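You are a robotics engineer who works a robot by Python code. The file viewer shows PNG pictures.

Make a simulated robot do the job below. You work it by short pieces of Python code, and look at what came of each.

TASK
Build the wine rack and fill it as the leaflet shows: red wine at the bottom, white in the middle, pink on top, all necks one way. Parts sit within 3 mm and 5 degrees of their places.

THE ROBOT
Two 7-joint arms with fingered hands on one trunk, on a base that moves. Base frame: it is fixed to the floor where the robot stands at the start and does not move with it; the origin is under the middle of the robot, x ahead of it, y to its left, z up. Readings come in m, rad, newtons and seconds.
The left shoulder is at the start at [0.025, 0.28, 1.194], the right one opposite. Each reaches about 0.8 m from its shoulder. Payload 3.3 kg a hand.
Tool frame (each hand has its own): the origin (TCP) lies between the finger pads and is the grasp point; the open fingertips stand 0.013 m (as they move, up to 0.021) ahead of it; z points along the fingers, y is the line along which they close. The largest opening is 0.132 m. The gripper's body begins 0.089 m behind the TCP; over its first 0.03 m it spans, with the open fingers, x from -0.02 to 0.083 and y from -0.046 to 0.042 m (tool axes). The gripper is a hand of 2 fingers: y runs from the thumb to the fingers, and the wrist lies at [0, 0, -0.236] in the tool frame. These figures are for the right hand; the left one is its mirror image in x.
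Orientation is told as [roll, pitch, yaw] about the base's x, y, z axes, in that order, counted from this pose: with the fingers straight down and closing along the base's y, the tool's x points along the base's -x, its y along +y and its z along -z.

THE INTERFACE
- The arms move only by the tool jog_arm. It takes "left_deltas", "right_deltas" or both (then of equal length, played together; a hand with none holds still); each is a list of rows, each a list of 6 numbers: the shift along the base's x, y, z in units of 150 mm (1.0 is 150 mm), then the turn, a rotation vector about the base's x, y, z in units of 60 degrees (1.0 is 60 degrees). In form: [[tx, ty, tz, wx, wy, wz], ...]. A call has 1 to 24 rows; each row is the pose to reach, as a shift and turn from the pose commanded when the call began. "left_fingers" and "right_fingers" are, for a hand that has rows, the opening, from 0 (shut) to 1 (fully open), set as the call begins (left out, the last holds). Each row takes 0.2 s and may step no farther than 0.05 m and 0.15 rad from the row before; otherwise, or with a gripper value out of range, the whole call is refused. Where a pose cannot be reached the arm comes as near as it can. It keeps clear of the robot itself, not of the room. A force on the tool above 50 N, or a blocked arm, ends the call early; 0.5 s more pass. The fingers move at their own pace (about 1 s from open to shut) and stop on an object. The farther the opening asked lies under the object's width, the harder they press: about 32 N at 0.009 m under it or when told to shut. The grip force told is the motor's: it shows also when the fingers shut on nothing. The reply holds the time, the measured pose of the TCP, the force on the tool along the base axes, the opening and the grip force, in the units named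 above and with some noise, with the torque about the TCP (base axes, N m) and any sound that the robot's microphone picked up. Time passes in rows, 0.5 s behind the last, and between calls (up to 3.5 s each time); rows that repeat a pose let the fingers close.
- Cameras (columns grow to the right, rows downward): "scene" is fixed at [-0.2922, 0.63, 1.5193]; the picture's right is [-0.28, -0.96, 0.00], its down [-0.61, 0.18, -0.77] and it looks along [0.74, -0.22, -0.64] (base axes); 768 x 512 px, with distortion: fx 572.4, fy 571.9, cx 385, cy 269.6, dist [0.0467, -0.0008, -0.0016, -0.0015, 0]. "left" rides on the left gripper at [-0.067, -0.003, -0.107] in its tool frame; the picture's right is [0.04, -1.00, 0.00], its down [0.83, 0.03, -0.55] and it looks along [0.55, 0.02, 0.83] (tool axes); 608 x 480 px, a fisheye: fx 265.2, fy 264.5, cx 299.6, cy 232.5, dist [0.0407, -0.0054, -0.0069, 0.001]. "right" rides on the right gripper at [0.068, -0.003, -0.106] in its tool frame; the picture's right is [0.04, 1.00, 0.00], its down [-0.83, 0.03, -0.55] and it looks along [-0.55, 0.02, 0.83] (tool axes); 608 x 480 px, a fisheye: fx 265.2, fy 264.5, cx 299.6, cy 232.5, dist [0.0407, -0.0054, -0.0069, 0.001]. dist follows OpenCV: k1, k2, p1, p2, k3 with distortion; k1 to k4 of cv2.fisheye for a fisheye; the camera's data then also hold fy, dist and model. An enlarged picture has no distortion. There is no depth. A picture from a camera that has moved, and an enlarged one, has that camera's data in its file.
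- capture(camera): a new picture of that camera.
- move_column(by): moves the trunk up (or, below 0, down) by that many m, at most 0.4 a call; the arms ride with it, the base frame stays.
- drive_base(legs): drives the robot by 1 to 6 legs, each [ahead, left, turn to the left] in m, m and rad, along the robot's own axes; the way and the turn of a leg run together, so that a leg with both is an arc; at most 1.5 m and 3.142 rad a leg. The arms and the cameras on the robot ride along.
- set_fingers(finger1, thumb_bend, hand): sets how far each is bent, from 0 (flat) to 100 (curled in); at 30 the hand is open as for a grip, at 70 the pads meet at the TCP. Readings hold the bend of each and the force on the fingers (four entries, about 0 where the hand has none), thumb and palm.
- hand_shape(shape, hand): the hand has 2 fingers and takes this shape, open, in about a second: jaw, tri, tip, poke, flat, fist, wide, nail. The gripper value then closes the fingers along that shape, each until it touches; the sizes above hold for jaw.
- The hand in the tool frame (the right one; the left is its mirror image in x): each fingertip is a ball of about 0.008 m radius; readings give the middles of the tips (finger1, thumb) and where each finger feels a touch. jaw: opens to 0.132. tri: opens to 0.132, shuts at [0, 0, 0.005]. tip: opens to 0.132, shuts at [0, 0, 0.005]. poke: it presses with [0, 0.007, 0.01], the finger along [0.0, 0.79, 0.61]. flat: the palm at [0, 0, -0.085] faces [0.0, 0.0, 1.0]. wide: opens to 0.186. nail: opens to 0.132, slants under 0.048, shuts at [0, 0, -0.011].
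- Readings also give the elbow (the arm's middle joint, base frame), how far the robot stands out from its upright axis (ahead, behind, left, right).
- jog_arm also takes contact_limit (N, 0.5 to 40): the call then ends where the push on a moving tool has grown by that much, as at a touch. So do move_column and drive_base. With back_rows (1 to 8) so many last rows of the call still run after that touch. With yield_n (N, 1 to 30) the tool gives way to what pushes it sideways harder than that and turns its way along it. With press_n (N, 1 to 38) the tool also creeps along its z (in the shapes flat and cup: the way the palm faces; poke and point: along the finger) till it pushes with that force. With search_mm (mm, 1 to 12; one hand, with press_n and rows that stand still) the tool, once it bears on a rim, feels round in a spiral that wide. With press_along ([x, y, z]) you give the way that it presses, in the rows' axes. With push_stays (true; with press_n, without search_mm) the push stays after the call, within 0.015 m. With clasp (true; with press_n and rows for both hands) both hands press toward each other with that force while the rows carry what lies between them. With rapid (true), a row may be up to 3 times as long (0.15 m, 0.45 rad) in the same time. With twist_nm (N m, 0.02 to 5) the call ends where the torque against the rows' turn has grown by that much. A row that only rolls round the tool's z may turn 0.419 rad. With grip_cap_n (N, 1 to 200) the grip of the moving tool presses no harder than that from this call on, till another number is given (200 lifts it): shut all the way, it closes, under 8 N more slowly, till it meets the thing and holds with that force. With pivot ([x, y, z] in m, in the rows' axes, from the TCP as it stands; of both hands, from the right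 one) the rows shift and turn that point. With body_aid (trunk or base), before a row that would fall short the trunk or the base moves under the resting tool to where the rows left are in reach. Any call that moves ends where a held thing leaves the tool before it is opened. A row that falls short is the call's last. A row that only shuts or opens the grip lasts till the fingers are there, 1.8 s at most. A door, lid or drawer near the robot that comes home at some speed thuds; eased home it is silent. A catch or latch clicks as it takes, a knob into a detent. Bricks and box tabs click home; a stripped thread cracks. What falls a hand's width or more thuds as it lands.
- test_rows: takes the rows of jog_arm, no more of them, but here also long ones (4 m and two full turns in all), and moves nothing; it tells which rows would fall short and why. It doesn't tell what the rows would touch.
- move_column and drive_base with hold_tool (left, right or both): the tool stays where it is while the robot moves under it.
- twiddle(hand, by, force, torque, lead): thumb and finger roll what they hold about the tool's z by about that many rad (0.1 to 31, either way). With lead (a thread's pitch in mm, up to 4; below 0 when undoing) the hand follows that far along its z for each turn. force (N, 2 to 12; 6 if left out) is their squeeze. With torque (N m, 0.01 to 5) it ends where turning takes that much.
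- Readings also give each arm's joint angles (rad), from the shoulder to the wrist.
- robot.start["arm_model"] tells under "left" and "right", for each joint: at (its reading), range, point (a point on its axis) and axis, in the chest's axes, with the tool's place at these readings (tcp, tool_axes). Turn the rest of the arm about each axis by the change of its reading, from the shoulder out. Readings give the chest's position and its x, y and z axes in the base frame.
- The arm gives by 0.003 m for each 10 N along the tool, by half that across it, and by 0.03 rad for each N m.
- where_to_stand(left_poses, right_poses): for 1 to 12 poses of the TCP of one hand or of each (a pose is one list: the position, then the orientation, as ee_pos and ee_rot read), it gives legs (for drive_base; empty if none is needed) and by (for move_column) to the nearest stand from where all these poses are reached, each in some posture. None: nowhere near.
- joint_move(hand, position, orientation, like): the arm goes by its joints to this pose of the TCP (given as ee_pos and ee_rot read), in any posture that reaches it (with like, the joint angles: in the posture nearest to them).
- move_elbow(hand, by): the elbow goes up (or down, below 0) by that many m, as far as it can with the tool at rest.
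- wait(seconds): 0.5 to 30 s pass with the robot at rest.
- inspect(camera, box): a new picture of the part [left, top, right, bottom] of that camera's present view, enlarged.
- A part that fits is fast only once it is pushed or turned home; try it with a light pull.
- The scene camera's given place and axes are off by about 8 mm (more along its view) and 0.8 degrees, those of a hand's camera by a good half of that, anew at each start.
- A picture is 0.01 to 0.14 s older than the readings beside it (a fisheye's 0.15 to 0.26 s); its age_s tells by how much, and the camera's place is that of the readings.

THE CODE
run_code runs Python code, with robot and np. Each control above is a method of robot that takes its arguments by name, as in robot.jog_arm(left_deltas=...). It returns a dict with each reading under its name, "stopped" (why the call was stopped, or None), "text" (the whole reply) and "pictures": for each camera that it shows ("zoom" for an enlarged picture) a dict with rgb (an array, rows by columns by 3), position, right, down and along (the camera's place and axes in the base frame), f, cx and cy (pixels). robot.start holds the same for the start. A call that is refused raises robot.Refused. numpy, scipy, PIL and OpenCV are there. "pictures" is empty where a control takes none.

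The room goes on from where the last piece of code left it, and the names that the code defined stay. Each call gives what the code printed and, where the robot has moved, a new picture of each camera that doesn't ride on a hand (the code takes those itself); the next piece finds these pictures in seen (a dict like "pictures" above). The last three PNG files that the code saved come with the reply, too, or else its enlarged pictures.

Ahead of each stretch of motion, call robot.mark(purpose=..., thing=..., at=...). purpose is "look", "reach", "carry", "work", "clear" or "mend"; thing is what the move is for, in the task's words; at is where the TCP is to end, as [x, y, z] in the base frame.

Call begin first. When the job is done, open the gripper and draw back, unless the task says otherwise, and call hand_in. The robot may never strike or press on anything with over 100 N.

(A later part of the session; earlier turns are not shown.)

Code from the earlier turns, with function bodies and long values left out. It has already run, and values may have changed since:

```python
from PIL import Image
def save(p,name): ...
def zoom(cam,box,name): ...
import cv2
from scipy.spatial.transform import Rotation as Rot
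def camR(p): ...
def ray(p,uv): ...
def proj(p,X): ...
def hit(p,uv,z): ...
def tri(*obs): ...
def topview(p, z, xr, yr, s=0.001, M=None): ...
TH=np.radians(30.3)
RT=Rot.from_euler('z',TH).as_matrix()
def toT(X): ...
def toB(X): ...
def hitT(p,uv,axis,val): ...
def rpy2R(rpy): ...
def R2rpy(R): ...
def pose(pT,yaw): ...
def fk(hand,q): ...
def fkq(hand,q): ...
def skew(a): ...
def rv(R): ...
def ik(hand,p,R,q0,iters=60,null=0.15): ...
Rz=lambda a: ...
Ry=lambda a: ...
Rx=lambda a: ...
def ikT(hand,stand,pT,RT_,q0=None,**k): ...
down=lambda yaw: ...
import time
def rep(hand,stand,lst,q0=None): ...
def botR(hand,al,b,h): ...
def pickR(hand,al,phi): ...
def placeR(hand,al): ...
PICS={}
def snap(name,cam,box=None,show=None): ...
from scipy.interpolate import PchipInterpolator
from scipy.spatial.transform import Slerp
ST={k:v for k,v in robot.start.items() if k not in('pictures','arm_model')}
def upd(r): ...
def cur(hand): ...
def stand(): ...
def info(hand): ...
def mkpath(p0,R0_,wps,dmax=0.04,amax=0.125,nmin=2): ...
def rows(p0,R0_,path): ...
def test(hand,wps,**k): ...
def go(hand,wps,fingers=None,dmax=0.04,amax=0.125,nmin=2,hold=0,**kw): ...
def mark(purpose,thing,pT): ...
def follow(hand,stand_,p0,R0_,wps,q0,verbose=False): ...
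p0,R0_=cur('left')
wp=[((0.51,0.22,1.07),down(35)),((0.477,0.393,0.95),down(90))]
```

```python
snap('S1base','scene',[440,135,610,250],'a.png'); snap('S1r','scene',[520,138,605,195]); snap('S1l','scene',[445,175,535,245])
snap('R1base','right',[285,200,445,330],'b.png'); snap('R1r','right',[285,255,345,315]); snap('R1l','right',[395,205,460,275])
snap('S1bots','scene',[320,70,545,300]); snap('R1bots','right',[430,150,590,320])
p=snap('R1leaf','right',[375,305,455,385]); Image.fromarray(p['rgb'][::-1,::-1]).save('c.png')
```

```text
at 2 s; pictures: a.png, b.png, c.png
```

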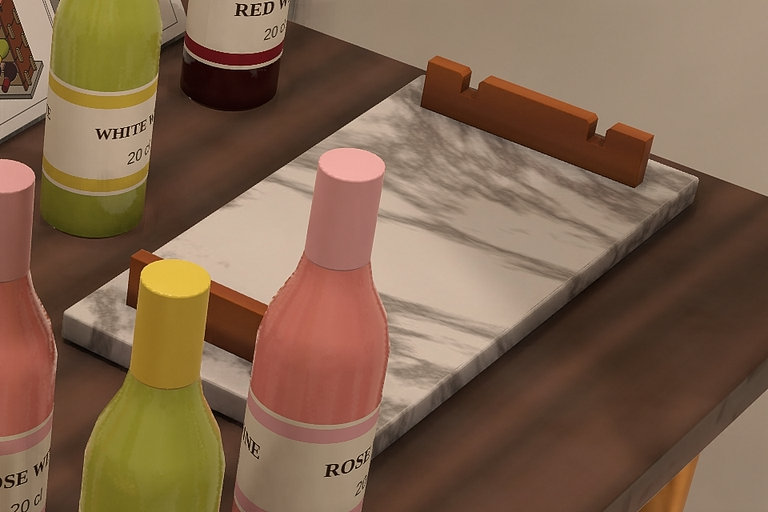

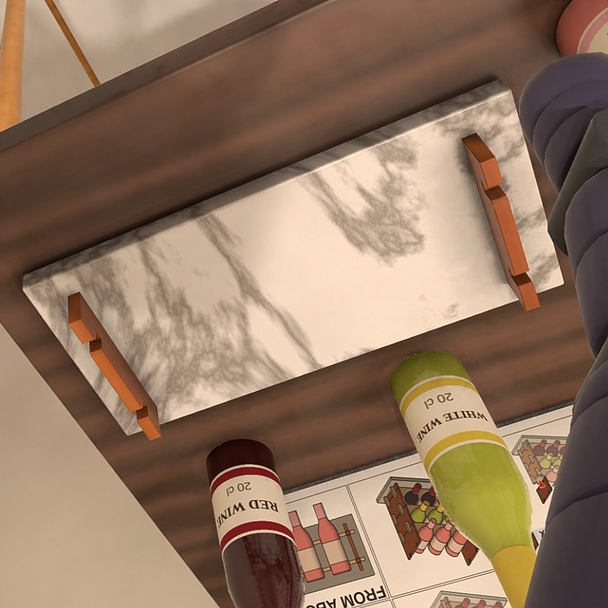

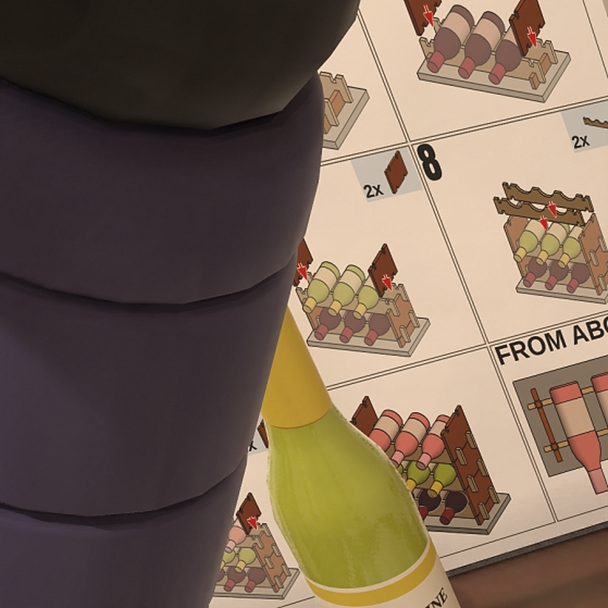

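```python
mark('reach','first rail',(0.477,0.393,0.83))
go('left',wp,fingers=0.16)
print(ST['left_fingertips'],ST['left_bend'])
snap('L2','left',show='a.png')
```

```text
left t 7.1 T [0.4768 0.3929 0.9539] rpy [ 0.11 -0.06 89.85] w 0.0208 grip 0.0 F [0.7 0.6 0.4] M [-0.01  0.03 -0.03] stopped: None
   q [1.805, 1.67, -2.087, 1.745, -1.292, -0.073, -0.97] elbow [0.31 0.48 1.32] stand (np.float64(-0.0011), np.float64(-0.001), np.float64(-30.3), 1.3321)
[[-0.0006, 0.0195, 0.0046], [0.001, -0.0188, 0.0045]] [64.0, 64.0]
at 7 s; pictures: scene, a.png
```

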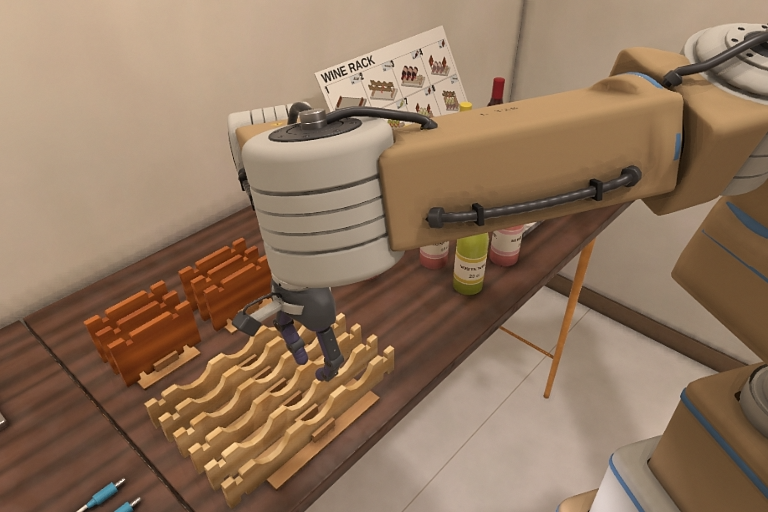

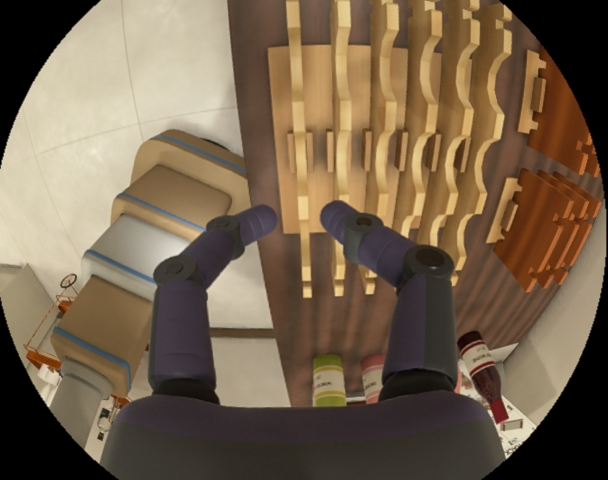

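```python
snap('S2f','scene',[225,265,375,395],'a.png')
snap('L2f','left',[140,180,470,420],'b.png')
snap('L2a','left',[260,10,400,150],'c.png'); snap('L2b','left',[270,190,390,310]); snap('L2c','left',[260,100,400,240])
```

```text
at 7 s; pictures: a.png, b.png, c.png
```

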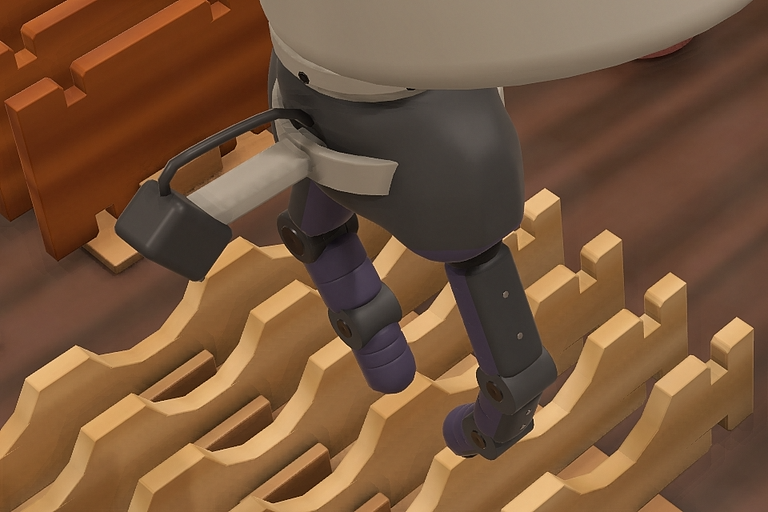

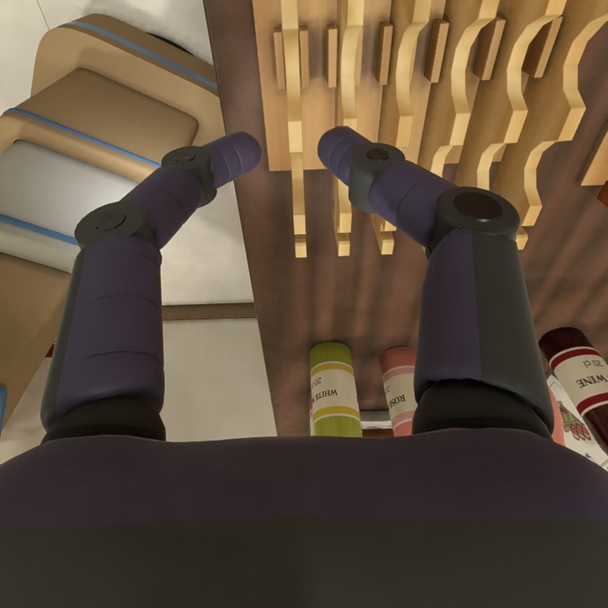

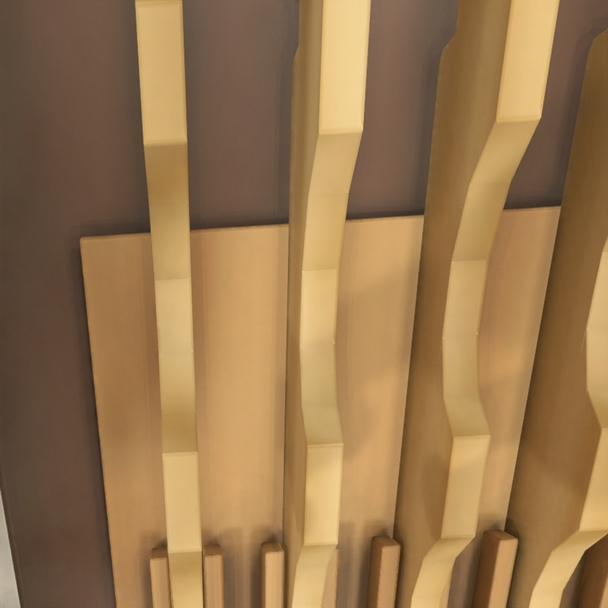

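```python
CAMT={'left':np.array([-0.067,-0.003,-0.107]),'right':np.array([0.068,-0.003,-0.106])}
# nominal camera mount from start readings
MOUNT={}
for h,nm in (('left','L0'),('right','R0')):
    p=PICS[nm]; Rt=rpy2R(robot.start[h+'_ee_rot']); pt=np.array(robot.start[h+'_ee_pos'])
    MOUNT[h]=(Rt.T@(p['position']-pt),Rt.T@camR(p)); print(h,MOUNT[h])
Rt=rpy2R(ST['left_ee_rot']); print(Rt.T@(PICS['L2']['position']-ST['left_ee_pos']),Rt.T@camR(PICS['L2']))
def intool(p,hand='left'):
    q=dict(p); q['position']=MOUNT[hand][0]; q['right'],q['down'],q['along']=MOUNT[hand][1].T; return q
def hitax(p,uv,ax,val):
    o,d=ray(p,uv); return o+d*(val-o[ax])/d[ax]
q=intool(PICS['L2f'])
for n,uv,x in [('tip1',(243,151),0),('dip1',(186,158),-0.01),('pip1',(110,221),-0.011),('tip2',(337,145),0),('dip2',(377,154),-0.01),('pip2',(476,205),-0.011)]: print(n,hitax(q,uv,0,x))
q=intool(PICS['L0'])
for n,uv,x in [('tip1',(165,226),0),('dip1',(152,234),-0.01),('pip1',(140,279),-0.011),('tip2',(436,214),0),('dip2',(448,222),-0.01),('pip2',(459,266),-0.011)]: print(n,hitax(q,uv,0,x))
```

```text
left (array([-0.0666, -0.0034, -0.1072]), array([[ 0.0393,  0.8322,  0.553 ],
       [-0.9992,  0.0323,  0.0224],
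       [ 0.0008, -0.5535,  0.8328]]))
right (array([ 0.0675, -0.0038, -0.103 ]), array([[ 0.0428, -0.8318, -0.5533],
       [ 0.9991,  0.0353,  0.024 ],
       [-0.0005, -0.5538,  0.8326]]))
[-0.0676 -0.003  -0.1062] [[ 0.0371  0.8324  0.553 ]
 [-0.9994  0.0311  0.0201]
 [-0.0004 -0.5535  0.8329]]
tip1 [0.     0.017  0.0064]
dip1 [-0.01    0.0314 -0.0138]
pip1 [-0.011   0.0423 -0.0435]
tip2 [ 0.     -0.0184  0.0086]
dip2 [-0.01   -0.0277 -0.0151]
pip2 [-0.011  -0.0458 -0.0416]
tip1 [0.     0.0712 0.0036]
dip1 [-0.01    0.0639 -0.0193]
pip1 [-0.011   0.0537 -0.0492]
tip2 [ 0.     -0.0736  0.0068]
dip2 [-0.01   -0.0658 -0.0174]
pip2 [-0.011  -0.0552 -0.0471]
at 7 s; pictures: none, as the robot has not moved
```

```python
r=robot.capture(camera='left'); print(r.keys()); print(r['text'])
for i in range(3):
    p=robot.capture(camera='left')['pictures']['left']; print(p['position'],p['right'],p['along'],p['age_s'])
Rc=np.array(ST['chest axes']).T; pc=np.array(ST['chest position'])
p,R,_,_=fkq('left',ST['left_joint angles']); print(Rc@p+pc,ST['left_ee_pos'],R2rpy(Rc@R),ST['left_ee_rot'])
save(PICS['L2b'],'a.png'); save(PICS['L2c'],'b.png'); save(PICS['L1a'],'c.png')
```

```text
dict_keys(['stopped', 'text', 'taken', 'pictures'])
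taken
[0.1823 0.6398 1.0602] [ 0.8828  0.4699 -0.0016] [ 0.2585 -0.4884 -0.8334] 0.215
[0.1823 0.6398 1.0602] [ 0.8828  0.4699 -0.0016] [ 0.2585 -0.4884 -0.8334] 0.215
[0.1823 0.6398 1.0602] [ 0.8828  0.4699 -0.0016] [ 0.2585 -0.4884 -0.8334] 0.215
[0.2103 0.5793 0.954 ] [0.2134, 0.5798, 0.9539] [-0.0008  0.0007  2.1008] [0.002, -0.001, 2.097]
at 7 s; pictures: a.png, b.png, c.png
```

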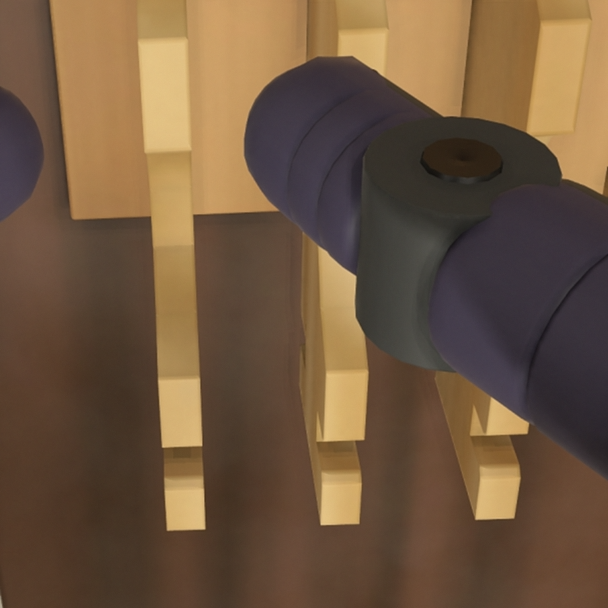

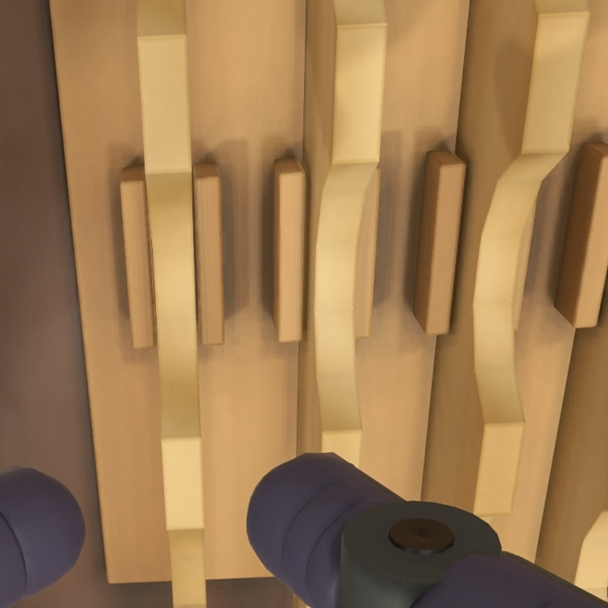

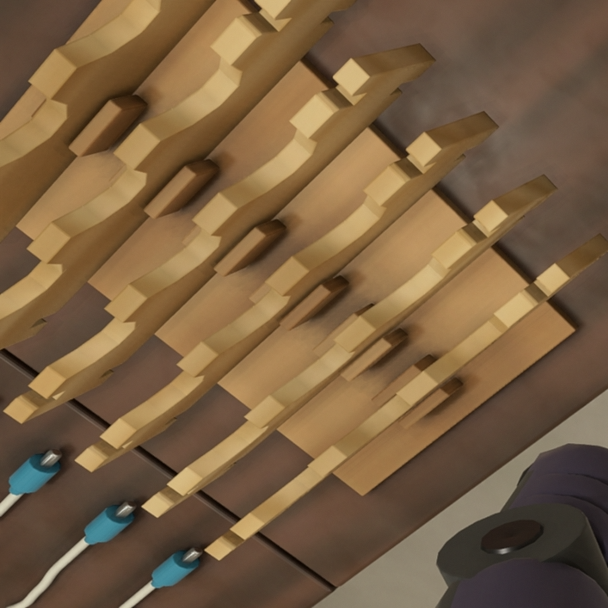

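```python
for n in ['R0','R1','L0','L1','L2']: print(n,PICS[n]['position'],PICS[n]['right'],PICS[n]['along'])
print(ST['right_ee_pos'],ST['right_ee_rot'],robot.capture(camera='right')['pictures']['right']['position'])
print(ST['text'])
```

```text
R0 [ 0.3031 -0.1782  1.1395] [-0.0398  0.9992 -0.0004] [ 0.5509  0.0215 -0.8343]
R1 [ 0.3034 -0.1787  1.2798] [-0.0402  0.9992 -0.0006] [ 0.5503  0.0216 -0.8348]
L0 [0.4372 0.1731 1.173 ] [-0.0403 -0.9992  0.0002] [-0.5538  0.0221 -0.8323]
L1 [0.437  0.1746 1.3114] [-0.0409 -0.9992  0.001 ] [-0.555   0.0219 -0.8316]
L2 [0.1823 0.6398 1.0602] [ 0.8828  0.4699 -0.0016] [ 0.2585 -0.4884 -0.8334]
[0.3702, -0.1739, 1.1747] [-0.002, 0.003, -0.003] [ 0.302  -0.1766  1.2802]
t: 7.1
left_ee_pos: [0.2134, 0.5798, 0.9539]
left_ee_rot: [0.002, -0.001, 2.097]
left_ft_force: [0.3, 0.9, 0.4]
left_ft_torque: [-0.02, 0.02, -0.03]
left_width: 0.0208
left_finger_force: 0.0
left_shape: jaw
left_bend: [64.0, 64.0]
left_finger forces: [0.0, 0.0, 0.2, 0.0, 0.1, 0.1]
left_fingertips: [[-0.0006, 0.0195, 0.0046], [0.001, -0.0188, 0.0045]]
left_joint angles: [1.805, 1.67, -2.087, 1.745, -1.292, -0.073, -0.97]
left_elbow: [0.0209, 0.5736, 1.319]
right_ee_pos: [0.3702, -0.1739, 1.1747]
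right_ee_rot: [-0.002, 0.003, -0.003]
right_ft_force: [0.8, 0.4, -0.9]
right_ft_torque: [-0.01, -0.02, 0.01]
right_width: 0.1323
right_finger_force: 0.0
right_shape: jaw
right_bend: [30.0, 30.0]
right_finger forces: [0.0, 0.0, 0.1, 0.1, 0.0, 0.0]
right_fingertips: [[-0.0002, 0.0726, 0.0041], [0.0004, -0.0738, 0.005]]
right_joint angles: [2.142, 0.36, -1.787, 1.778, -1.456, 0.515, 1.391]
right_elbow: [0.2638, -0.3575, 1.4797]
left joints allow a turn about the tool's z of: [1.92, -4.014]
trunk travel left (down, up): [-0.615, 0.146]
robot x, y, heading: [-0.0005, -0.0014, 0.0]
stands out: [0.414, 0.28, 0.666, 0.413]
chest position: [0.0043, 0.0015, 1.3321]
chest axes: [[1.0, 0.0, -0.0065], [0.0, 1.0, -0.0019], [0.0065, 0.0019, 1.0]]
at 7 s; pictures: none, as the robot has not moved
```

```python
lib=r'''
from scipy.optimize import least_squares
from scipy.ndimage import map_coordinates, gaussian_filter
from matplotlib.path import Path as _MP
'''
try: exec(lib); print('mpl ok')
except Exception as e: print(e)
from scipy.optimize import least_squares
from scipy.ndimage import map_coordinates, gaussian_filter
CAL={'left':np.zeros(6),'right':np.zeros(6),'scene':np.zeros(6)}
def orth(M):
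    U,_,V=np.linalg.svd(M); return U@V
def rod(v): return cv2.Rodrigues(np.array(v,float))[0]
def camT(p,d=None,extra=None):
    # corrected camera in the table frame
    d=CAL[p['cam']] if d is None else d
    R=RT.T@orth(camR(p)); o=toT(p['position'])+R@d[3:]; R=R@rod(d[:3])
    if extra is not None: o=o+extra[3:]; R=rod(extra[:3])@R
    q=dict(p); q['position']=o; q['right'],q['down'],q['along']=R.T; return q
def fitp(x0,sig,fun,loss='soft_l1',fs=1.0):
    # x0,sig: dicts of arrays; sig = prior sigma
    keys=list(sig); n=[np.size(x0[k]) for k in keys]; S=np.concatenate([np.broadcast_to(sig[k],(m,)) for k,m in zip(keys,n)]).astype(float)
    X0=np.concatenate([np.ravel(x0[k]) for k in keys]).astype(float)
    def un(z):
        X=X0+z*S; d=dict(x0); i=0
        for k,m in zip(keys,n): d[k]=X[i:i+m] if np.ndim(x0[k]) else X[i]; i+=m
        return d
    def f(z):
        r=fun(un(z)); r=np.sign(r)*np.sqrt(fs*fs*np.log1p((r/fs)**2)) if loss=='cauchy' else r
        return np.r_[r,z]
    s=least_squares(f,np.zeros(len(X0)),method='lm',diff_step=None,x_scale=1.0,max_nfev=30*(len(X0)+1))
    cov=np.linalg.inv(s.jac.T@s.jac); sd=np.sqrt(np.diag(cov))*S; i=0; SD={}
    for k,m in zip(keys,n): SD[k]=sd[i:i+m]; i+=m
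    return un(s.x),SD,s
# points: (rail index, s, side(-1 front,+1 back), h) or holder
obs=[('L2b',(0,-1,-1,1),(167,530)),('L2b',(0,-1,1,1),(205,529)),('L2b',(1,-1,-1,1),(321,525)),('L2b',(1,-1,1,1),(359,524)),('L2b',(2,-1,-1,1),(476,520)),('L2b',(2,-1,1,1),(514,518)),
('L2b','hr',(71,219)),('L2a','hl',(81,238)),
('L2a',(0,'a',-1,1),(145,145)),('L2a',(0,'a',1,1),(187,143)),('L2a',(1,'a',-1,1),(319,134)),('L2a',(1,'a',1,1),(361,132)),('L2a',(2,'a',-1,1),(497,122)),('L2a',(2,'a',1,1),(541,120)),
('L1a',(0,1,-1,1),(222,560)),('L1a',(0,1,1,1),(205,549)),('L1a',(1,1,-1,1),(157,517)),('L1a',(2,1,-1,1),(92,472)),('L1a',(3,1,-1,1),(21,423)),('L1a','hr',(574,330)),('L1a','hl',(362,494)),
('L0a','hr',(539,372)),('L0a','hl',(258,588)),('L0a',(0,-1,-1,1),(474,341)),('L0a',(0,-1,1,1),(448,321)),('L0a',(1,-1,-1,1),(370,256)),('L0a',(2,-1,-1,1),(254,161)),('L0a',(2,-1,1,1),(226,136)),('L0a',(0,-1,-1,0),(581,258)),('L0a',(2,-1,-1,0),(396,91)),
('S0a',(0,1,-1,1),(243,345)),('S0a',(0,1,1,1),(212,313)),('S0a',(0,1,-1,0),(293,487)),('S0a',(1,1,-1,1),(122,217)),('S0a',(2,1,-1,1),(8,98)),('S0a','hl',(609,350)),('S0a',(0,'a',-1,1),(459,166)),
('S0b',(0,-1,-1,1),(584,324)),('S0b',(0,-1,-1,0),(584,436)),('S0b',(1,-1,-1,1),(496,266)),('S0b',(2,-1,-1,1),(413,209)),('S0b',(5,-1,-1,1),(182,54))]
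def f0(x):
    cams={n:camT(PICS[n],x[PICS[n]['cam']]) for n in set(o[0] for o in obs)}; r=[]
    R=rod([0,0,x['g'][3]])
    for n,k,uv in obs:
        if k=='hr': X=[x['h'][0],-x['h'][1],0]
        elif k=='hl': X=[x['h'][0],x['h'][1],0]
        else: X=[k[0]*x['d'][0]+k[2]*x['d'][1]/2,x['d'][4] if k[1]=='a' else k[1]*x['d'][2],k[3]*x['d'][3]]
        r+=list((proj(cams[n],R@X+x['g'][:3])[0]-uv)/1.5)
    return np.array(r)
x0=dict(left=np.zeros(6),scene=np.zeros(6),g=np.array([0.476,0.393,0.8,0]),h=np.array([-0.026,0.1]),d=np.array([0.0365,0.009,0.1575,0.05,0.111]))
x,sd,s=fitp(x0,dict(left=[0.006]*3+[0.003]*3,scene=[0.01]*3+[0.008]*3,g=0.05,h=0.01,d=0.01),f0)
for k in sd: print(k,x[k],sd[k])
print((f0(x)*1.5).reshape(-1,2).round(1).tolist())
```

```text
No module named 'matplotlib'
left [-0.0174 -0.0023  0.0026  0.002  -0.0073 -0.0048] [0.0018 0.0027 0.0038 0.0016 0.0021 0.0025]
scene [-0.0152 -0.0094  0.0061  0.0046 -0.0149  0.0184] [0.0028 0.0042 0.0037 0.0035 0.0033 0.0035]
g [0.4802 0.3939 0.8056 0.0089] [0.0011 0.0012 0.0031 0.0044]
h [-0.0246  0.0988] [0.0002 0.0005]
d [0.0354 0.0086 0.1531 0.0536 0.1071] [0.0002 0.0001 0.0007 0.0003 0.0005]
[[1.3, 1.2], [0.2, 1.0], [-0.1, 1.1], [-1.0, 0.8], [-1.5, 0.9], [-2.1, 1.6], [1.9, -6.5], [-2.4, -0.7], [-3.0, 2.3], [-2.3, 1.2], [0.5, 0.6], [1.9, -0.5], [2.8, -0.3], [2.9, -1.5], [-3.1, 0.0], [-0.7, 1.2], [0.3, 1.5], [-0.2, 2.3], [0.9, 4.2], [-3.0, -0.4], [1.6, -1.4], [-9.0, 4.3], [2.6, -1.8], [4.8, -6.2], [6.5, -6.0], [4.6, -5.9], [5.4, -4.5], [3.6, -3.7], [-10.0, 7.5], [-9.3, 11.5], [-1.5, -2.7], [0.4, -2.1], [5.0, 7.5], [1.8, -1.8], [3.9, -3.6], [-4.0, 7.9], [-2.4, -2.1], [-2.9, -0.8], [-2.8, 3.0], [-0.9, -1.9], [-0.4, -1.5], [2.0, -3.5]]
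at 7 s; pictures: none, as the robot has not moved
```

```python
def f0(x):
    cams={n:camT(PICS[n],x[PICS[n]['cam']],x.get('e'+n[:2])) for n in set(o[0] for o in obs)}; r=[]
    R=rod([0,0,x['g'][3]])
    for n,k,uv in obs:
        if k=='hr': X=[x['h'][0],-x['h'][1],0]
        elif k=='hl': X=[x['h'][0],x['h'][1],0]
        else: X=[k[0]*x['d'][0]+k[2]*x['d'][1]/2,x['d'][4] if k[1]=='a' else k[1]*x['d'][2],k[3]*x['d'][3]]
        r+=list((proj(cams[n],R@X+x['g'][:3])[0]-uv)/1.5)
    return np.array(r)
x0.update(eL0=np.zeros(6),eL1=np.zeros(6),eL2=np.zeros(6)); E=[0.002]*3+[0.001]*3
x,sd,s=fitp(x0,dict(left=[0.006]*3+[0.003]*3,scene=[0.01]*3+[0.008]*3,g=0.05,h=0.01,d=0.01,eL0=E,eL1=E,eL2=E),f0)
for k in sd: print(k,x[k],sd[k])
print((f0(x)*1.5).reshape(-1,2).round(1).tolist())
for n in ['L0a','L1a','L2a','L2b']: print(n,{k:v for k,v in PICS[n].items() if k in('f','cx','cy','fy')})
# check that the enlarged picture agrees with the fisheye one
for n,m in (('L0a','L0'),):
    p=PICS[n]; H,W=p['rgb'].shape[:2]; U,V=np.meshgrid(np.arange(W),np.arange(H))
    d=np.stack([(U-p['cx'])/p['f'],(V-p['cy'])/p['f'],np.ones_like(U)],-1).reshape(-1,3)@camR(p).T+p['position']
    uv=proj(PICS[m],d).astype(np.float32); w=cv2.remap(PICS[m]['rgb'],uv[:,0].reshape(H,W),uv[:,1].reshape(H,W),cv2.INTER_CUBIC)
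    Image.fromarray(np.hstack([p['rgb'],w])).save('a.png')
```

```text
left [-0.0158 -0.0041  0.0004  0.0026 -0.0087 -0.0046] [0.0024 0.003  0.004  0.0018 0.0024 0.0025]
scene [-0.0144 -0.0063  0.0058  0.0018 -0.0153  0.0077] [0.0028 0.0044 0.0038 0.0037 0.0034 0.0046]
g [0.4808 0.3954 0.8034 0.0082] [0.0015 0.0016 0.0037 0.0045]
h [-0.0249  0.1002] [0.0003 0.0007]
d [0.0358 0.0087 0.1554 0.0542 0.1086] [0.0002 0.0002 0.001  0.0004 0.0007]
eL0 [ 0.0033  0.0013 -0.0002  0.0002 -0.0005 -0.0034] [0.0016 0.0018 0.0016 0.0009 0.0009 0.0009]
eL1 [ 0.0014 -0.0001  0.0013 -0.0002 -0.0001  0.0004] [0.0016 0.0018 0.0016 0.0009 0.0009 0.0009]
eL2 [ 0.0016 -0.0031 -0.0014 -0.0002  0.0008  0.0029] [0.0018 0.0019 0.0015 0.001  0.001  0.0009]
[[1.9, 1.2], [0.7, 0.9], [0.0, 1.0], [-1.0, 0.7], [-1.8, 0.8], [-2.5, 1.5], [2.8, -6.6], [-1.0, -0.2], [-1.9, 1.9], [-1.5, 0.9], [0.3, 0.4], [1.5, -0.7], [1.2, -0.4], [1.0, -1.5], [-3.1, -0.6], [-0.7, 0.5], [0.3, 0.5], [-0.3, 0.8], [0.7, 2.2], [0.5, -1.3], [2.9, -2.1], [-7.8, 6.2], [1.6, 0.6], [5.3, -4.1], [6.7, -4.2], [3.9, -5.0], [3.2, -5.1], [1.1, -4.7], [-7.7, 8.4], [-8.8, 10.0], [-1.5, -2.7], [0.4, -2.0], [4.2, 7.5], [1.7, -1.4], [3.8, -2.9], [-4.1, 7.0], [-2.0, -2.4], [-2.8, -1.1], [-3.0, 2.6], [-0.7, -1.9], [-0.1, -1.4], [2.5, -3.0]]
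L0a {'f': 1084.2, 'cx': 1310.0, 'cy': 460.2}
L1a {'f': 954.9, 'cx': 1110.7, 'cy': 529.0}
L2a {'f': 737.7, 'cx': 184.7, 'cy': 845.9}
L2b {'f': 1267.5, 'cx': 146.9, 'cy': 212.7}
at 7 s; pictures: a.png
```

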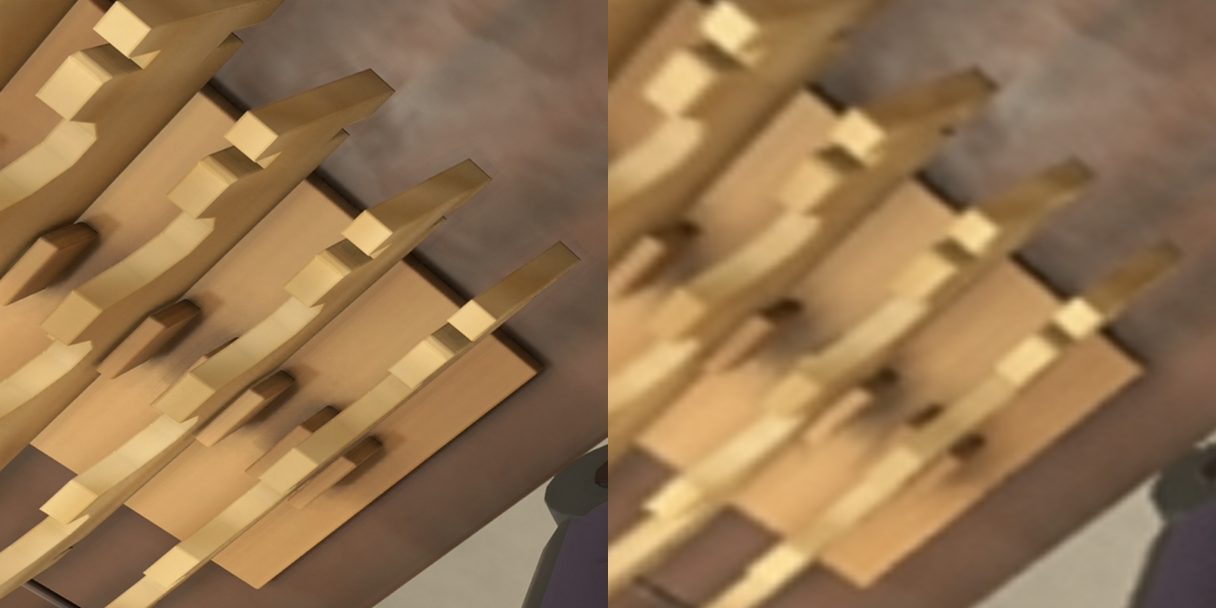

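```python
fix={(474,341):(497,321),(448,321):(471,300),(370,256):(391,234),(254,161):(277,138),(226,136):(249,112)}
obs=[(n,k,fix.get(uv,uv)) for n,k,uv in obs]
x,sd,s=fitp(x0,dict(left=[0.006]*3+[0.003]*3,scene=[0.01]*3+[0.008]*3,g=0.05,h=0.01,d=0.01,eL0=E,eL1=E,eL2=E),f0)
for k in sd: print(k,x[k],sd[k])
print((f0(x)*1.5).reshape(-1,2).round(1).tolist())
```

```text
left [-0.0024  0.0005  0.0011  0.0007 -0.0021 -0.0024] [0.0024 0.003  0.004  0.0018 0.0024 0.0025]
scene [-0.0024 -0.0039  0.0066  0.0025 -0.0029  0.0132] [0.0028 0.0044 0.0038 0.0037 0.0034 0.0046]
g [0.4793 0.3917 0.8037 0.0096] [0.0015 0.0016 0.0037 0.0045]
h [-0.025   0.0997] [0.0003 0.0007]
d [0.036  0.0088 0.1553 0.0501 0.1085] [0.0002 0.0002 0.001  0.0004 0.0007]
eL0 [0.0002 0.0002 0.0002 0.0003 0.0001 0.0002] [0.0016 0.0018 0.0016 0.0009 0.0009 0.0009]
eL1 [ 0.0001  0.0012 -0.0003 -0.0003 -0.0002  0.0001] [0.0016 0.0018 0.0016 0.0009 0.0009 0.0009]
eL2 [ 0.001   0.0003  0.     -0.0001  0.0003 -0.0002] [0.0018 0.0019 0.0015 0.001  0.001  0.0009]
[[0.6, 0.1], [-0.1, -0.2], [0.1, -0.1], [-0.4, -0.4], [-0.4, -0.3], [-0.7, 0.4], [0.4, 0.1], [-1.3, 1.1], [-0.3, 1.0], [0.0, 0.1], [0.6, 0.1], [1.6, -0.8], [-0.0, -0.0], [-0.5, -1.0], [-2.3, -0.5], [-0.1, 0.3], [0.7, -0.2], [-0.3, -0.6], [0.4, 0.0], [1.1, -0.1], [1.0, 1.4], [-2.3, 1.4], [1.3, -0.0], [-1.0, -0.3], [0.7, 0.2], [1.2, -0.6], [0.6, -1.0], [-1.1, -0.0], [0.4, 1.0], [0.0, -0.3], [-0.6, -0.5], [0.7, -0.0], [0.5, 3.0], [0.6, 0.3], [0.9, -1.5], [-2.3, -0.1], [0.3, -0.9], [-0.3, 0.7], [-0.7, -2.2], [0.7, 0.1], [0.2, 0.8], [-0.0, 0.1]]
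at 7 s; pictures: none, as the robot has not moved
```

```python
DIM=dict(t=0.0088,rl=0.1553,rs=0.1355,rh=0.050,sw=0.0097,sd=0.012,ch=0.002,sp=0.081,sc=np.array([0.0285,0.0205,0.0078,0.038,0.031]),pl=0.065,ps=0.038,ph=0.089,fh=0.024)
def slot(c,h,sg,D,dirn):
    w=D['sw']/2; ch=D['ch']; pts=[(c-w-ch,h),(c-w,h+sg*ch),(c-w,h+sg*D['sd']),(c+w,h+sg*D['sd']),(c+w,h+sg*ch),(c+w+ch,h)]
    return pts if dirn>0 else pts[::-1]
def poly(kind,D):
    if kind=='rail':
        L,c,H=D['rl'],D['rs'],D['rh']; a,b,e,h1,h2=D['sc']; top=[]
        for m in (D['sp'],0,-D['sp']): top+=[(m+a,H),(m+b,h1),(m+e,h2),(m-e,h2),(m-b,h1),(m-a,H)]
    else: L,c,H=D['pl'],D['ps'],(D['ph'] if kind=='panel' else D['fh']); top=[]
    bot=[] if kind=='foot' else slot(-c,0,1,D,1)+slot(c,0,1,D,1)
    return np.array([(-L,0)]+bot+[(L,0),(L,H)]+slot(c,H,-1,D,-1)+top+slot(-c,H,-1,D,-1)+[(-L,H)])
_EI={}
def edges(kind,D):
    P=poly(kind,D); n=len(P); t=D['t']/2
    V=np.vstack([np.c_[np.full(n,-t),P],np.c_[np.full(n,t),P]])
    if kind not in _EI:
        I=[]
        for i in range(n):
            j=(i+1)%n; d1=P[j]-P[i]; d0=P[i]-P[i-1]
            if np.linalg.norm(d1)>0.005: I+=[(i,j),(n+i,n+j)]
            if np.arccos(d0@d1/np.linalg.norm(d0)/np.linalg.norm(d1))>np.radians(50): I.append((i,n+i))
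        _EI[kind]=np.array(I)
    return V[_EI[kind]]
def P6(x): return rod(x[3:6]),np.array(x[:3])
def segsW(parts,D): return np.vstack([edges(k,D)@R.T+o for k,R,o in parts])
def maskof(kind,D):
    P=poly(kind,D); m=np.zeros((1000,3400),np.uint8); cv2.fillPoly(m,[np.round(np.c_[(P[:,0]+0.17)*1e4,(P[:,1]+0.003)*1e4]).astype(np.int32)],1); return cv2.erode(m,np.ones((5,5),np.uint8))
def visible(o,X,parts,D,caps_=()):
    vis=np.ones(len(X),bool); M={k:maskof(k,D) for k in set(p[0] for p in parts)}
    for k,R,c in parts:
        a=(o-c)@R; b=(X-c)@R; d=b-a; t=D['t']/2-0.0002; P=poly(k,D)
        lo=np.zeros(len(X)); hi=np.ones(len(X))
        for ax,(m0,m1) in enumerate([(-t,t),(P[:,0].min(),P[:,0].max()),(0,P[:,1].max())]):
            dd=np.where(np.abs(d[:,ax])<1e-9,1e-9,d[:,ax]); t0=(m0-a[ax])/dd; t1=(m1-a[ax])/dd
            lo=np.maximum(lo,np.minimum(t0,t1)); hi=np.minimum(hi,np.maximum(t0,t1))
        idx=np.where((hi>lo)&vis)[0]
        if len(idx)==0: continue
        tt=lo[idx,None]+(hi-lo)[idx,None]*np.linspace(0,1,60)[None]
        s=a[1]+d[idx,1,None]*tt; h=a[2]+d[idx,2,None]*tt
        vis[idx]&=~M[k][np.clip(((h+0.003)*1e4).astype(int),0,999),np.clip(((s+0.17)*1e4).astype(int),0,3399)].any(1)
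    dl=np.linalg.norm(X-o,axis=1); dn=(X-o)/dl[:,None]
    for c,r in caps_:
        t=np.clip(dn@(c-o),0,dl); vis&=np.linalg.norm(o+dn*t[:,None]-c,axis=1)>r
    return vis
def toolpose(p):
    Rc=RT.T@orth(camR(p)); m=MOUNT[p['cam']]; R=Rc@m[1].T; return toT(p['position'])-R@m[0],R
def handballs(pt,Rt,w,hand='left'):
    y=w/2+0.009; f=(y-0.019)/0.056; B=[]
    for sg in (1,-1):
        J=np.array([[0,y,0.005],[0,0.030+f*0.036,-0.015-f*0.003],[0,0.044+f*0.011,-0.042-0.006*f],[0,0.033,-0.085]])*[1,sg,1]
        for i,r in enumerate((0.0105,0.014,0.015)):
            for t in np.linspace(0,1,7): B.append((J[i]*(1-t)+J[i+1]*t,r if (i or t<0.7) else 0.015))
    for yy in np.linspace(-0.03,0.03,7): B.append((np.array([0,yy,-0.105]),0.026))
    return [(pt+Rt@c,r) for c,r in B]
def botballs(bottom,ax):
    return [(np.array(bottom)+np.array(ax)*s,0.029 if s<0.135 else 0.017) for s in np.arange(0.012,0.2,0.012)]
def findedges(q,parts,D,win,occ=(),use=None,step=7,thr=3.0):
    S=segsW(parts,D); own=np.concatenate([[i]*len(_EI[p[0]]) for i,p in enumerate(parts)]); o=q['position']; H,W=q['rgb'].shape[:2]
    I=[];T=[]
    fr=((S-o)@q['along']>0.01).all(1); uv=proj(q,S.reshape(-1,3)).reshape(-1,2,2); ln=np.linalg.norm(uv[:,1]-uv[:,0],axis=1)
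    for i in np.where(fr&(ln>7))[0]:
        if use is not None and own[i] not in use: continue
        L=np.linalg.norm(S[i,1]-S[i,0]); n=int(np.clip(ln[i]/step,2,max(5,L/0.004))); I+=[i]*n; T+=list(0.12+0.76*(np.arange(n)+0.5)/n if L<0.03 else (np.arange(n)+0.5)/n)
    I=np.array(I,int);T=np.array(T)
    if len(I)==0: return None
    X=S[I,0]+(S[I,1]-S[I,0])*T[:,None]; u=proj(q,X)
    ok=(u[:,0]>4)&(u[:,0]<W-5)&(u[:,1]>4)&(u[:,1]<H-5); I,T,X,u=I[ok],T[ok],X[ok],u[ok]
    if len(I)==0: return None
    ok=visible(o,X,parts,D,occ); I,T,X,u=I[ok],T[ok],X[ok],u[ok]
    if len(I)==0: return None
    dS=S[I,1]-S[I,0]; dS/=np.linalg.norm(dS,axis=1)[:,None]; tg=proj(q,X+1e-4*dS)-u; tg/=np.linalg.norm(tg,axis=1)[:,None]; nr=np.c_[-tg[:,1],tg[:,0]]
    e=np.cross(dS,X-o); e/=np.linalg.norm(e,axis=1)[:,None]; ppm=np.abs(((proj(q,X+1e-4*e)-u)*nr).sum(1))/1e-4
    if 'sm' not in q or q['sm'] is None: q['sm']=np.sqrt(gaussian_filter(q['rgb'].astype(np.float32),(0.8,0.8,0)))*16
    wp=np.clip(win*ppm,1.5,40); k=np.arange(-np.ceil(wp.max())-2,np.ceil(wp.max())+2.01,0.5)
    G=0
    for dt in (-2,-1,0,1,2):
        pp=u[:,None]+nr[:,None]*k[None,:,None]+tg[:,None]*dt
        G=G+np.stack([map_coordinates(q['sm'][...,c],[pp[...,1],pp[...,0]],order=1,mode='nearest') for c in range(3)],-1)/5
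    g=np.linalg.norm(G[:,2:]-G[:,:-2],axis=2); kk=k[1:-1]
    pk=np.zeros_like(g,bool); pk[:,1:-1]=(g[:,1:-1]>=g[:,2:])&(g[:,1:-1]>g[:,:-2])
    sc=np.sqrt(g)*pk*(np.abs(kk)[None]<=wp[:,None])*np.exp(-0.5*(kk[None]/wp[:,None]*1.2)**2)
    j=np.clip(sc.argmax(1),1,len(kk)-2); r=np.arange(len(j)); a,b,c=g[r,j-1],g[r,j],g[r,j+1]
    off=kk[j]+0.5*np.clip(0.5*(a-c)/np.minimum(a-2*b+c,-1e-6),-1,1); ok=(sc[r,j]>0)&(b>thr)
    return dict(I=I[ok],T=T[ok],m=(u+nr*off[:,None])[ok],n=nr[ok],ppm=ppm[ok],ntot=len(I))
def eres(q,S,e):
    X=S[e['I'],0]+(S[e['I'],1]-S[e['I'],0])*e['T'][:,None]
    return ((proj(q,X)-e['m'])*e['n']).sum(1)/np.hypot(0.5,0.00015*e['ppm'])
def efit(names,x0,sig,model,wins=(0.002,0.001,0.0006),occ=None,extra=None,use=None,quiet=False,scale=0.5):
    # model(x,name)->(parts,D)
    x=dict(x0)
    def cam(x,n): return camT(PICS[n],x.get(PICS[n]['cam']),x.get('e'+n[:n.index('_')] if '_' in n else 'e'+n[:2]))
    for w in wins:
        Es={}
        for n in names:
            q=cam(x,n); parts,D=model(x,n); e=findedges(q,parts,D,w,occ(n) if occ else (),use(n) if callable(use) else use); PICS[n]['sm']=q.get('sm')
            if e is not None and len(e['I']): Es[n]=e
        def f(x):
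            r=[]; cache={}
            for n,e in Es.items(): r.append(eres(cam(x,n),segsW(*model(x,n)),e))
            r=np.concatenate(r); fs=max(1.0,w/0.0007); r=np.sign(r)*np.sqrt(fs*fs*np.log1p((r/fs)**2))*scale
            return np.r_[r,extra(x)] if extra else r
        x,sd=lsq(x0,x,sig,f)
    if not quiet:
        print(' | '.join('%s %d/%d %.2f'%(n,len(e['I']),e['ntot'],np.median(np.abs(eres(cam(x,n),segsW(*model(x,n)),e)))) for n,e in Es.items()))
    global LASTFIT; LASTFIT=(x,model,cam,Es,occ)
    return x,sd
def lsq(x0,xs,sig,f,iters=6):
    keys=list(sig); n=[np.size(x0[k]) for k in keys]; S=np.concatenate([np.broadcast_to(sig[k],(m,)) for k,m in zip(keys,n)]).astype(float)
    X0=np.concatenate([np.ravel(x0[k]) for k in keys]).astype(float); z=(np.concatenate([np.ravel(xs[k]) for k in keys])-X0)/S
    def un(z):
        X=X0+z*S; d=dict(x0); i=0
        for k,m in zip(keys,n): d[k]=X[i:i+m] if np.ndim(x0[k]) else X[i]; i+=m
        return d
    F=lambda z:np.r_[f(un(z)),z]
    r=F(z)
    for it in range(iters):
        h=1e-6/S; J=np.stack([(F(z+np.eye(len(z))[i]*h[i])-r)/h[i] for i in range(len(z))],1)
        dz=-np.linalg.solve(J.T@J,J.T@r); best=None
        for a in (1,2,0.4,0.1):
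            r2=F(z+a*dz)
            if best is None or r2@r2<best[0]: best=(r2@r2,a,r2)
        if best[0]>=r@r: break
        gain=r@r-best[0]; z=z+best[1]*dz; r=best[2]
        if gain<0.05: break
    sd=np.sqrt(np.diag(np.linalg.inv(J.T@J)))*S; i=0; SD={}
    for k,m in zip(keys,n): SD[k]=sd[i:i+m]; i+=m
    return un(z),SD
def overlay(n,q=None,parts=None,D=None,occ_=None,e=None):
    if q is None:
        x,model,cam,Es,occ=LASTFIT; q=cam(x,n); parts,D=model(x,n); occ_=occ(n) if occ else (); e=Es.get(n)
    im=q['rgb'].copy(); S=segsW(parts,D); X=np.vstack([s[0]+(s[1]-s[0])*np.linspace(0,1,max(4,int(np.linalg.norm(s[1]-s[0])/0.0012)))[:,None] for s in S])
    X=X[(X-q['position'])@q['along']>0.01]; u=proj(q,X); ok=(u>0).all(1)&(u[:,0]<im.shape[1]-1)&(u[:,1]<im.shape[0]-1); X=X[ok];u=u[ok]
    for a in u[visible(q['position'],X,parts,D,occ_ or ())]: cv2.circle(im,(int(a[0]*16),int(a[1]*16)),14,(0,255,255),-1,cv2.LINE_AA,4)
    return im
def show(name,*ims):
    h=max(i.shape[0] for i in ims); Image.fromarray(np.hstack([np.pad(i,((0,h-i.shape[0]),(0,0),(0,0))) for i in ims])).save(name)
CAL['left']=x['left'].copy(); CAL['scene']=x['scene'].copy(); G0=x['g'].copy()
MOUNT['left']=(np.array([-0.0673,-0.003,-0.1068]),orth(np.array([[0.0385,0.8322,0.553],[-0.9993,0.032,0.0215],[0.0003,-0.5535,0.8328]])))
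DK=['t','rl','rs','rh','sw','sd','ch','sp','sc']
def mrails(x,n):
    D=dict(DIM); D.update({k:x[k] for k in DK if k in x}); R=rod([0,0,x['g'][3]])
    return [('rail',R,x['g'][:3]+R@[i*x['pitch'],0,0]) for i in range(6)],D
WID={'L0':0.132,'L1':0.132,'L2':0.021}
def occ0(n):
    k=n[:2]
    if k in WID: return handballs(*toolpose(PICS[n]),WID[k])
    return []
x0=dict(left=CAL['left'],scene=CAL['scene'],g=G0,pitch=0.036,**{k:DIM[k] for k in DK})
names=['L0a','L1a','L2a','L2b','L2c','S0a','S0b','S0f']
t0=time.time()
x1,sd=efit(names,x0,dict(left=[0.004]*3+[0.002]*3,scene=[0.006]*3+[0.005]*3,g=0.01,pitch=0.001,**{k:0.002 for k in DK}),mrails,occ=occ0)
for k in sd: print(k,x1[k],sd[k])
print(time.time()-t0)
show('a.png',overlay('L2b'),overlay('L0a')); show('b.png',overlay('S0a'))
```

```text
L0a 832/900 0.59 | L1a 1283/1353 0.65 | L2a 434/451 0.50 | L2b 206/232 0.52 | L2c 351/373 0.65 | S0a 366/381 0.57 | S0b 705/714 0.34 | S0f 316/342 0.47
left [-0.0046 -0.0008  0.0047  0.0017 -0.0028 -0.0023] [0.0003 0.0015 0.0023 0.0008 0.0011 0.0015]
scene [-0.0016  0.004   0.0074 -0.0041 -0.0019  0.0143] [0.0006 0.0021 0.0018 0.0015 0.0015 0.0014]
g [0.4803 0.3912 0.803  0.0054] [0.0005 0.0005 0.0019 0.0027]
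pitch 0.036051592372911 [0.]
t 0.009052482809972439 [0.]
rl 0.15552275762058737 [0.0002]
rs 0.1353901599117212 [0.0002]
rh 0.049969058034604906 [0.0001]
sw 0.00971035572778807 [0.0001]
sd 0.012068504643110389 [0.0001]
ch 0.0019763249691788463 [0.002]
sp 0.08027833496282794 [0.0001]
sc [0.0283 0.0205 0.0075 0.0375 0.0299] [0.     0.0002 0.0003 0.0002 0.0001]
5.007241725921631
at 7 s; pictures: a.png, b.png
```

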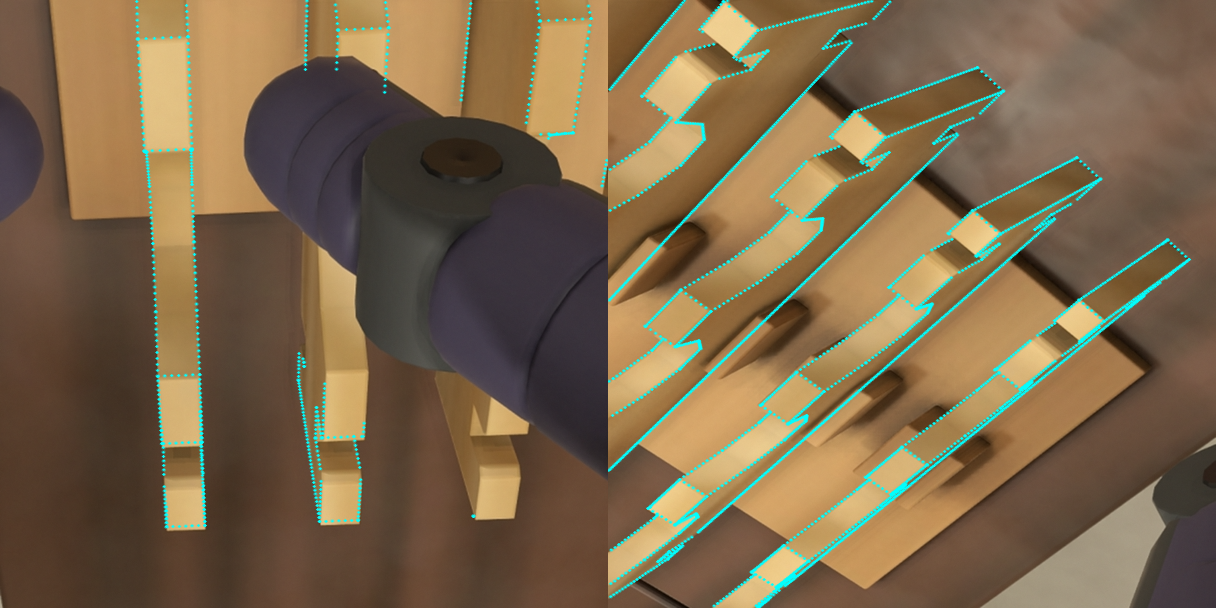

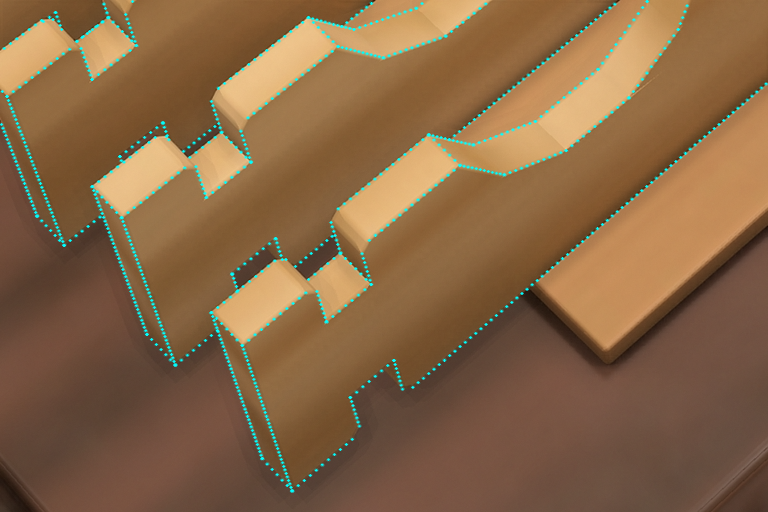

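```python
for k in DK: DIM[k]=x1[k]
DIM['t']=0.009
a=snap('S2t','scene',[285,335,349,385])
b=snap('L2t','left',[235,175,365,255])
show('a.png',a['rgb']); show('b.png',b['rgb'])
print(toolpose(PICS['L2']),cur('left'))
```

```text
(array([0.477 , 0.3932, 0.9533]), array([[-0.0011, -1.    , -0.0013],
       [-1.    ,  0.0011,  0.0011],
       [-0.0011,  0.0013, -1.    ]])) (array([0.4768, 0.3929, 0.9539]), array([[-0.0026, -1.    , -0.002 ],
       [-1.    ,  0.0026,  0.001 ],
       [-0.001 ,  0.002 , -1.    ]]))
at 7 s; pictures: a.png, b.png
```

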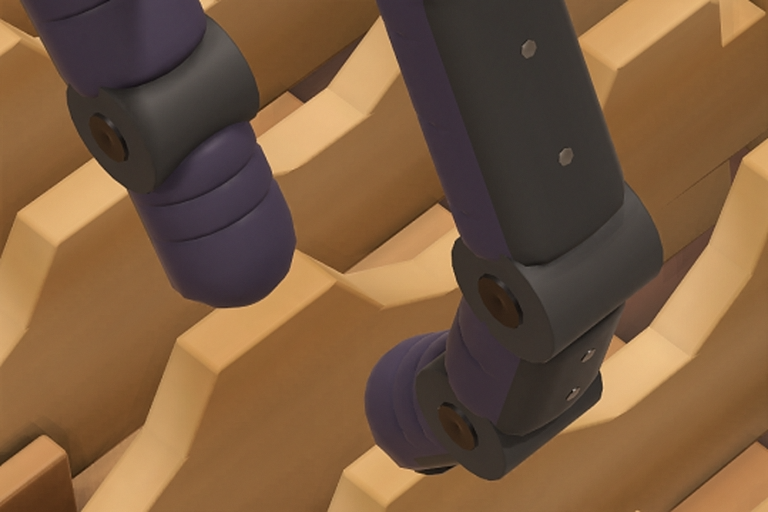

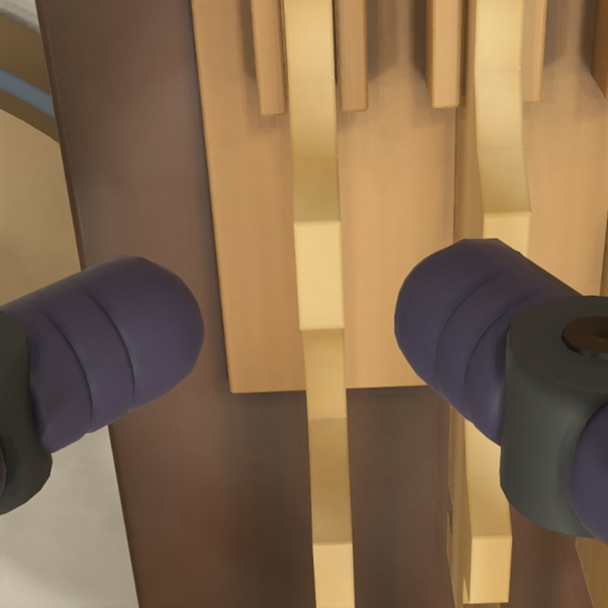

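```python
TIPS=[('L2t',1,[(204,325),(197,298),(170,270),(139,256),(196,356),(175,386)]),('L2t',-1,[(395,320),(398,292),(424,259),(462,239),(403,352),(426,383)]),
('S2t',-1,[(296,245),(288,272),(260,301),(215,307),(185,297),(169,277)]),('S2t',1,[(365,397),(372,372),(395,345),(374,436),(402,466)])]
pt2,Rt2=toolpose(PICS['L2'])
def ftips(x):
    r=[]
    for n,sg,pts in TIPS:
        q=camT(PICS[n],x[PICS[n]['cam']]); c=pt2+Rt2@(np.array([0,sg*x['ty'],0.0046])+x['to'])
        for uv in pts:
            o,d=ray(q,uv); r.append((np.linalg.norm(np.cross(c-o,d))-x['tr'])/0.0005)
    return np.array(r)
# first guesses for base and panels from the scene camera
CAL['left']=x1['left'].copy(); CAL['scene']=x1['scene'].copy()
q=camT(PICS['S1base']); zt=x1['g'][2]-0.005
print('marble bottom',hitax(q,(63,341),2,zt)); m=hitax(q,(63,341),2,zt); print('top',hitax(q,(63,313),0,m[0]))
zm=hitax(q,(63,313),0,m[0])[2]
for uv in [(421,106),(636,186),(127,305),(698,180)]: print(hitax(q,uv,2,zm))
f=hitax(q,(636,186),2,zm); print('foot top',hitax(q,(647,142),1,f[1]))
q=camT(PICS['S0c']); d=hitax(q,(242,467),2,zt+0.005); e=hitax(q,(627,222),2,zt+0.005); print(d,e,hitax(q,(147,262),0,d[0]))
q=camT(PICS['S0d']); print(hitax(q,(284,468),2,zt+0.005),hitax(q,(572,287),2,zt+0.005))
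q=camT(PICS['R1base']); print([hitax(q,uv,2,zm) for uv in [(79,292),(477,133),(24,283),(512,90)]])
```

```text
marble bottom [ 0.6867 -0.19    0.798 ]
top [ 0.6867 -0.1879  0.8156]
[ 0.6674 -0.4864  0.8156]
[ 0.5381 -0.4884  0.8156]
[ 0.6678 -0.215   0.8156]
[ 0.5169 -0.5161  0.8156]
foot top [ 0.538  -0.4884  0.8419]
[0.7552 0.5375 0.803 ] [0.756 0.408 0.803] [0.7552 0.5381 0.8902]
[0.7564 0.3769 0.803 ] [0.7562 0.2482 0.803 ]
[array([ 0.5357, -0.4789,  0.8156]), array([ 0.5362, -0.2067,  0.8156]), array([ 0.5109, -0.5085,  0.8156]), array([ 0.5161, -0.1815,  0.8156])]
at 7 s; pictures: none, as the robot has not moved
```

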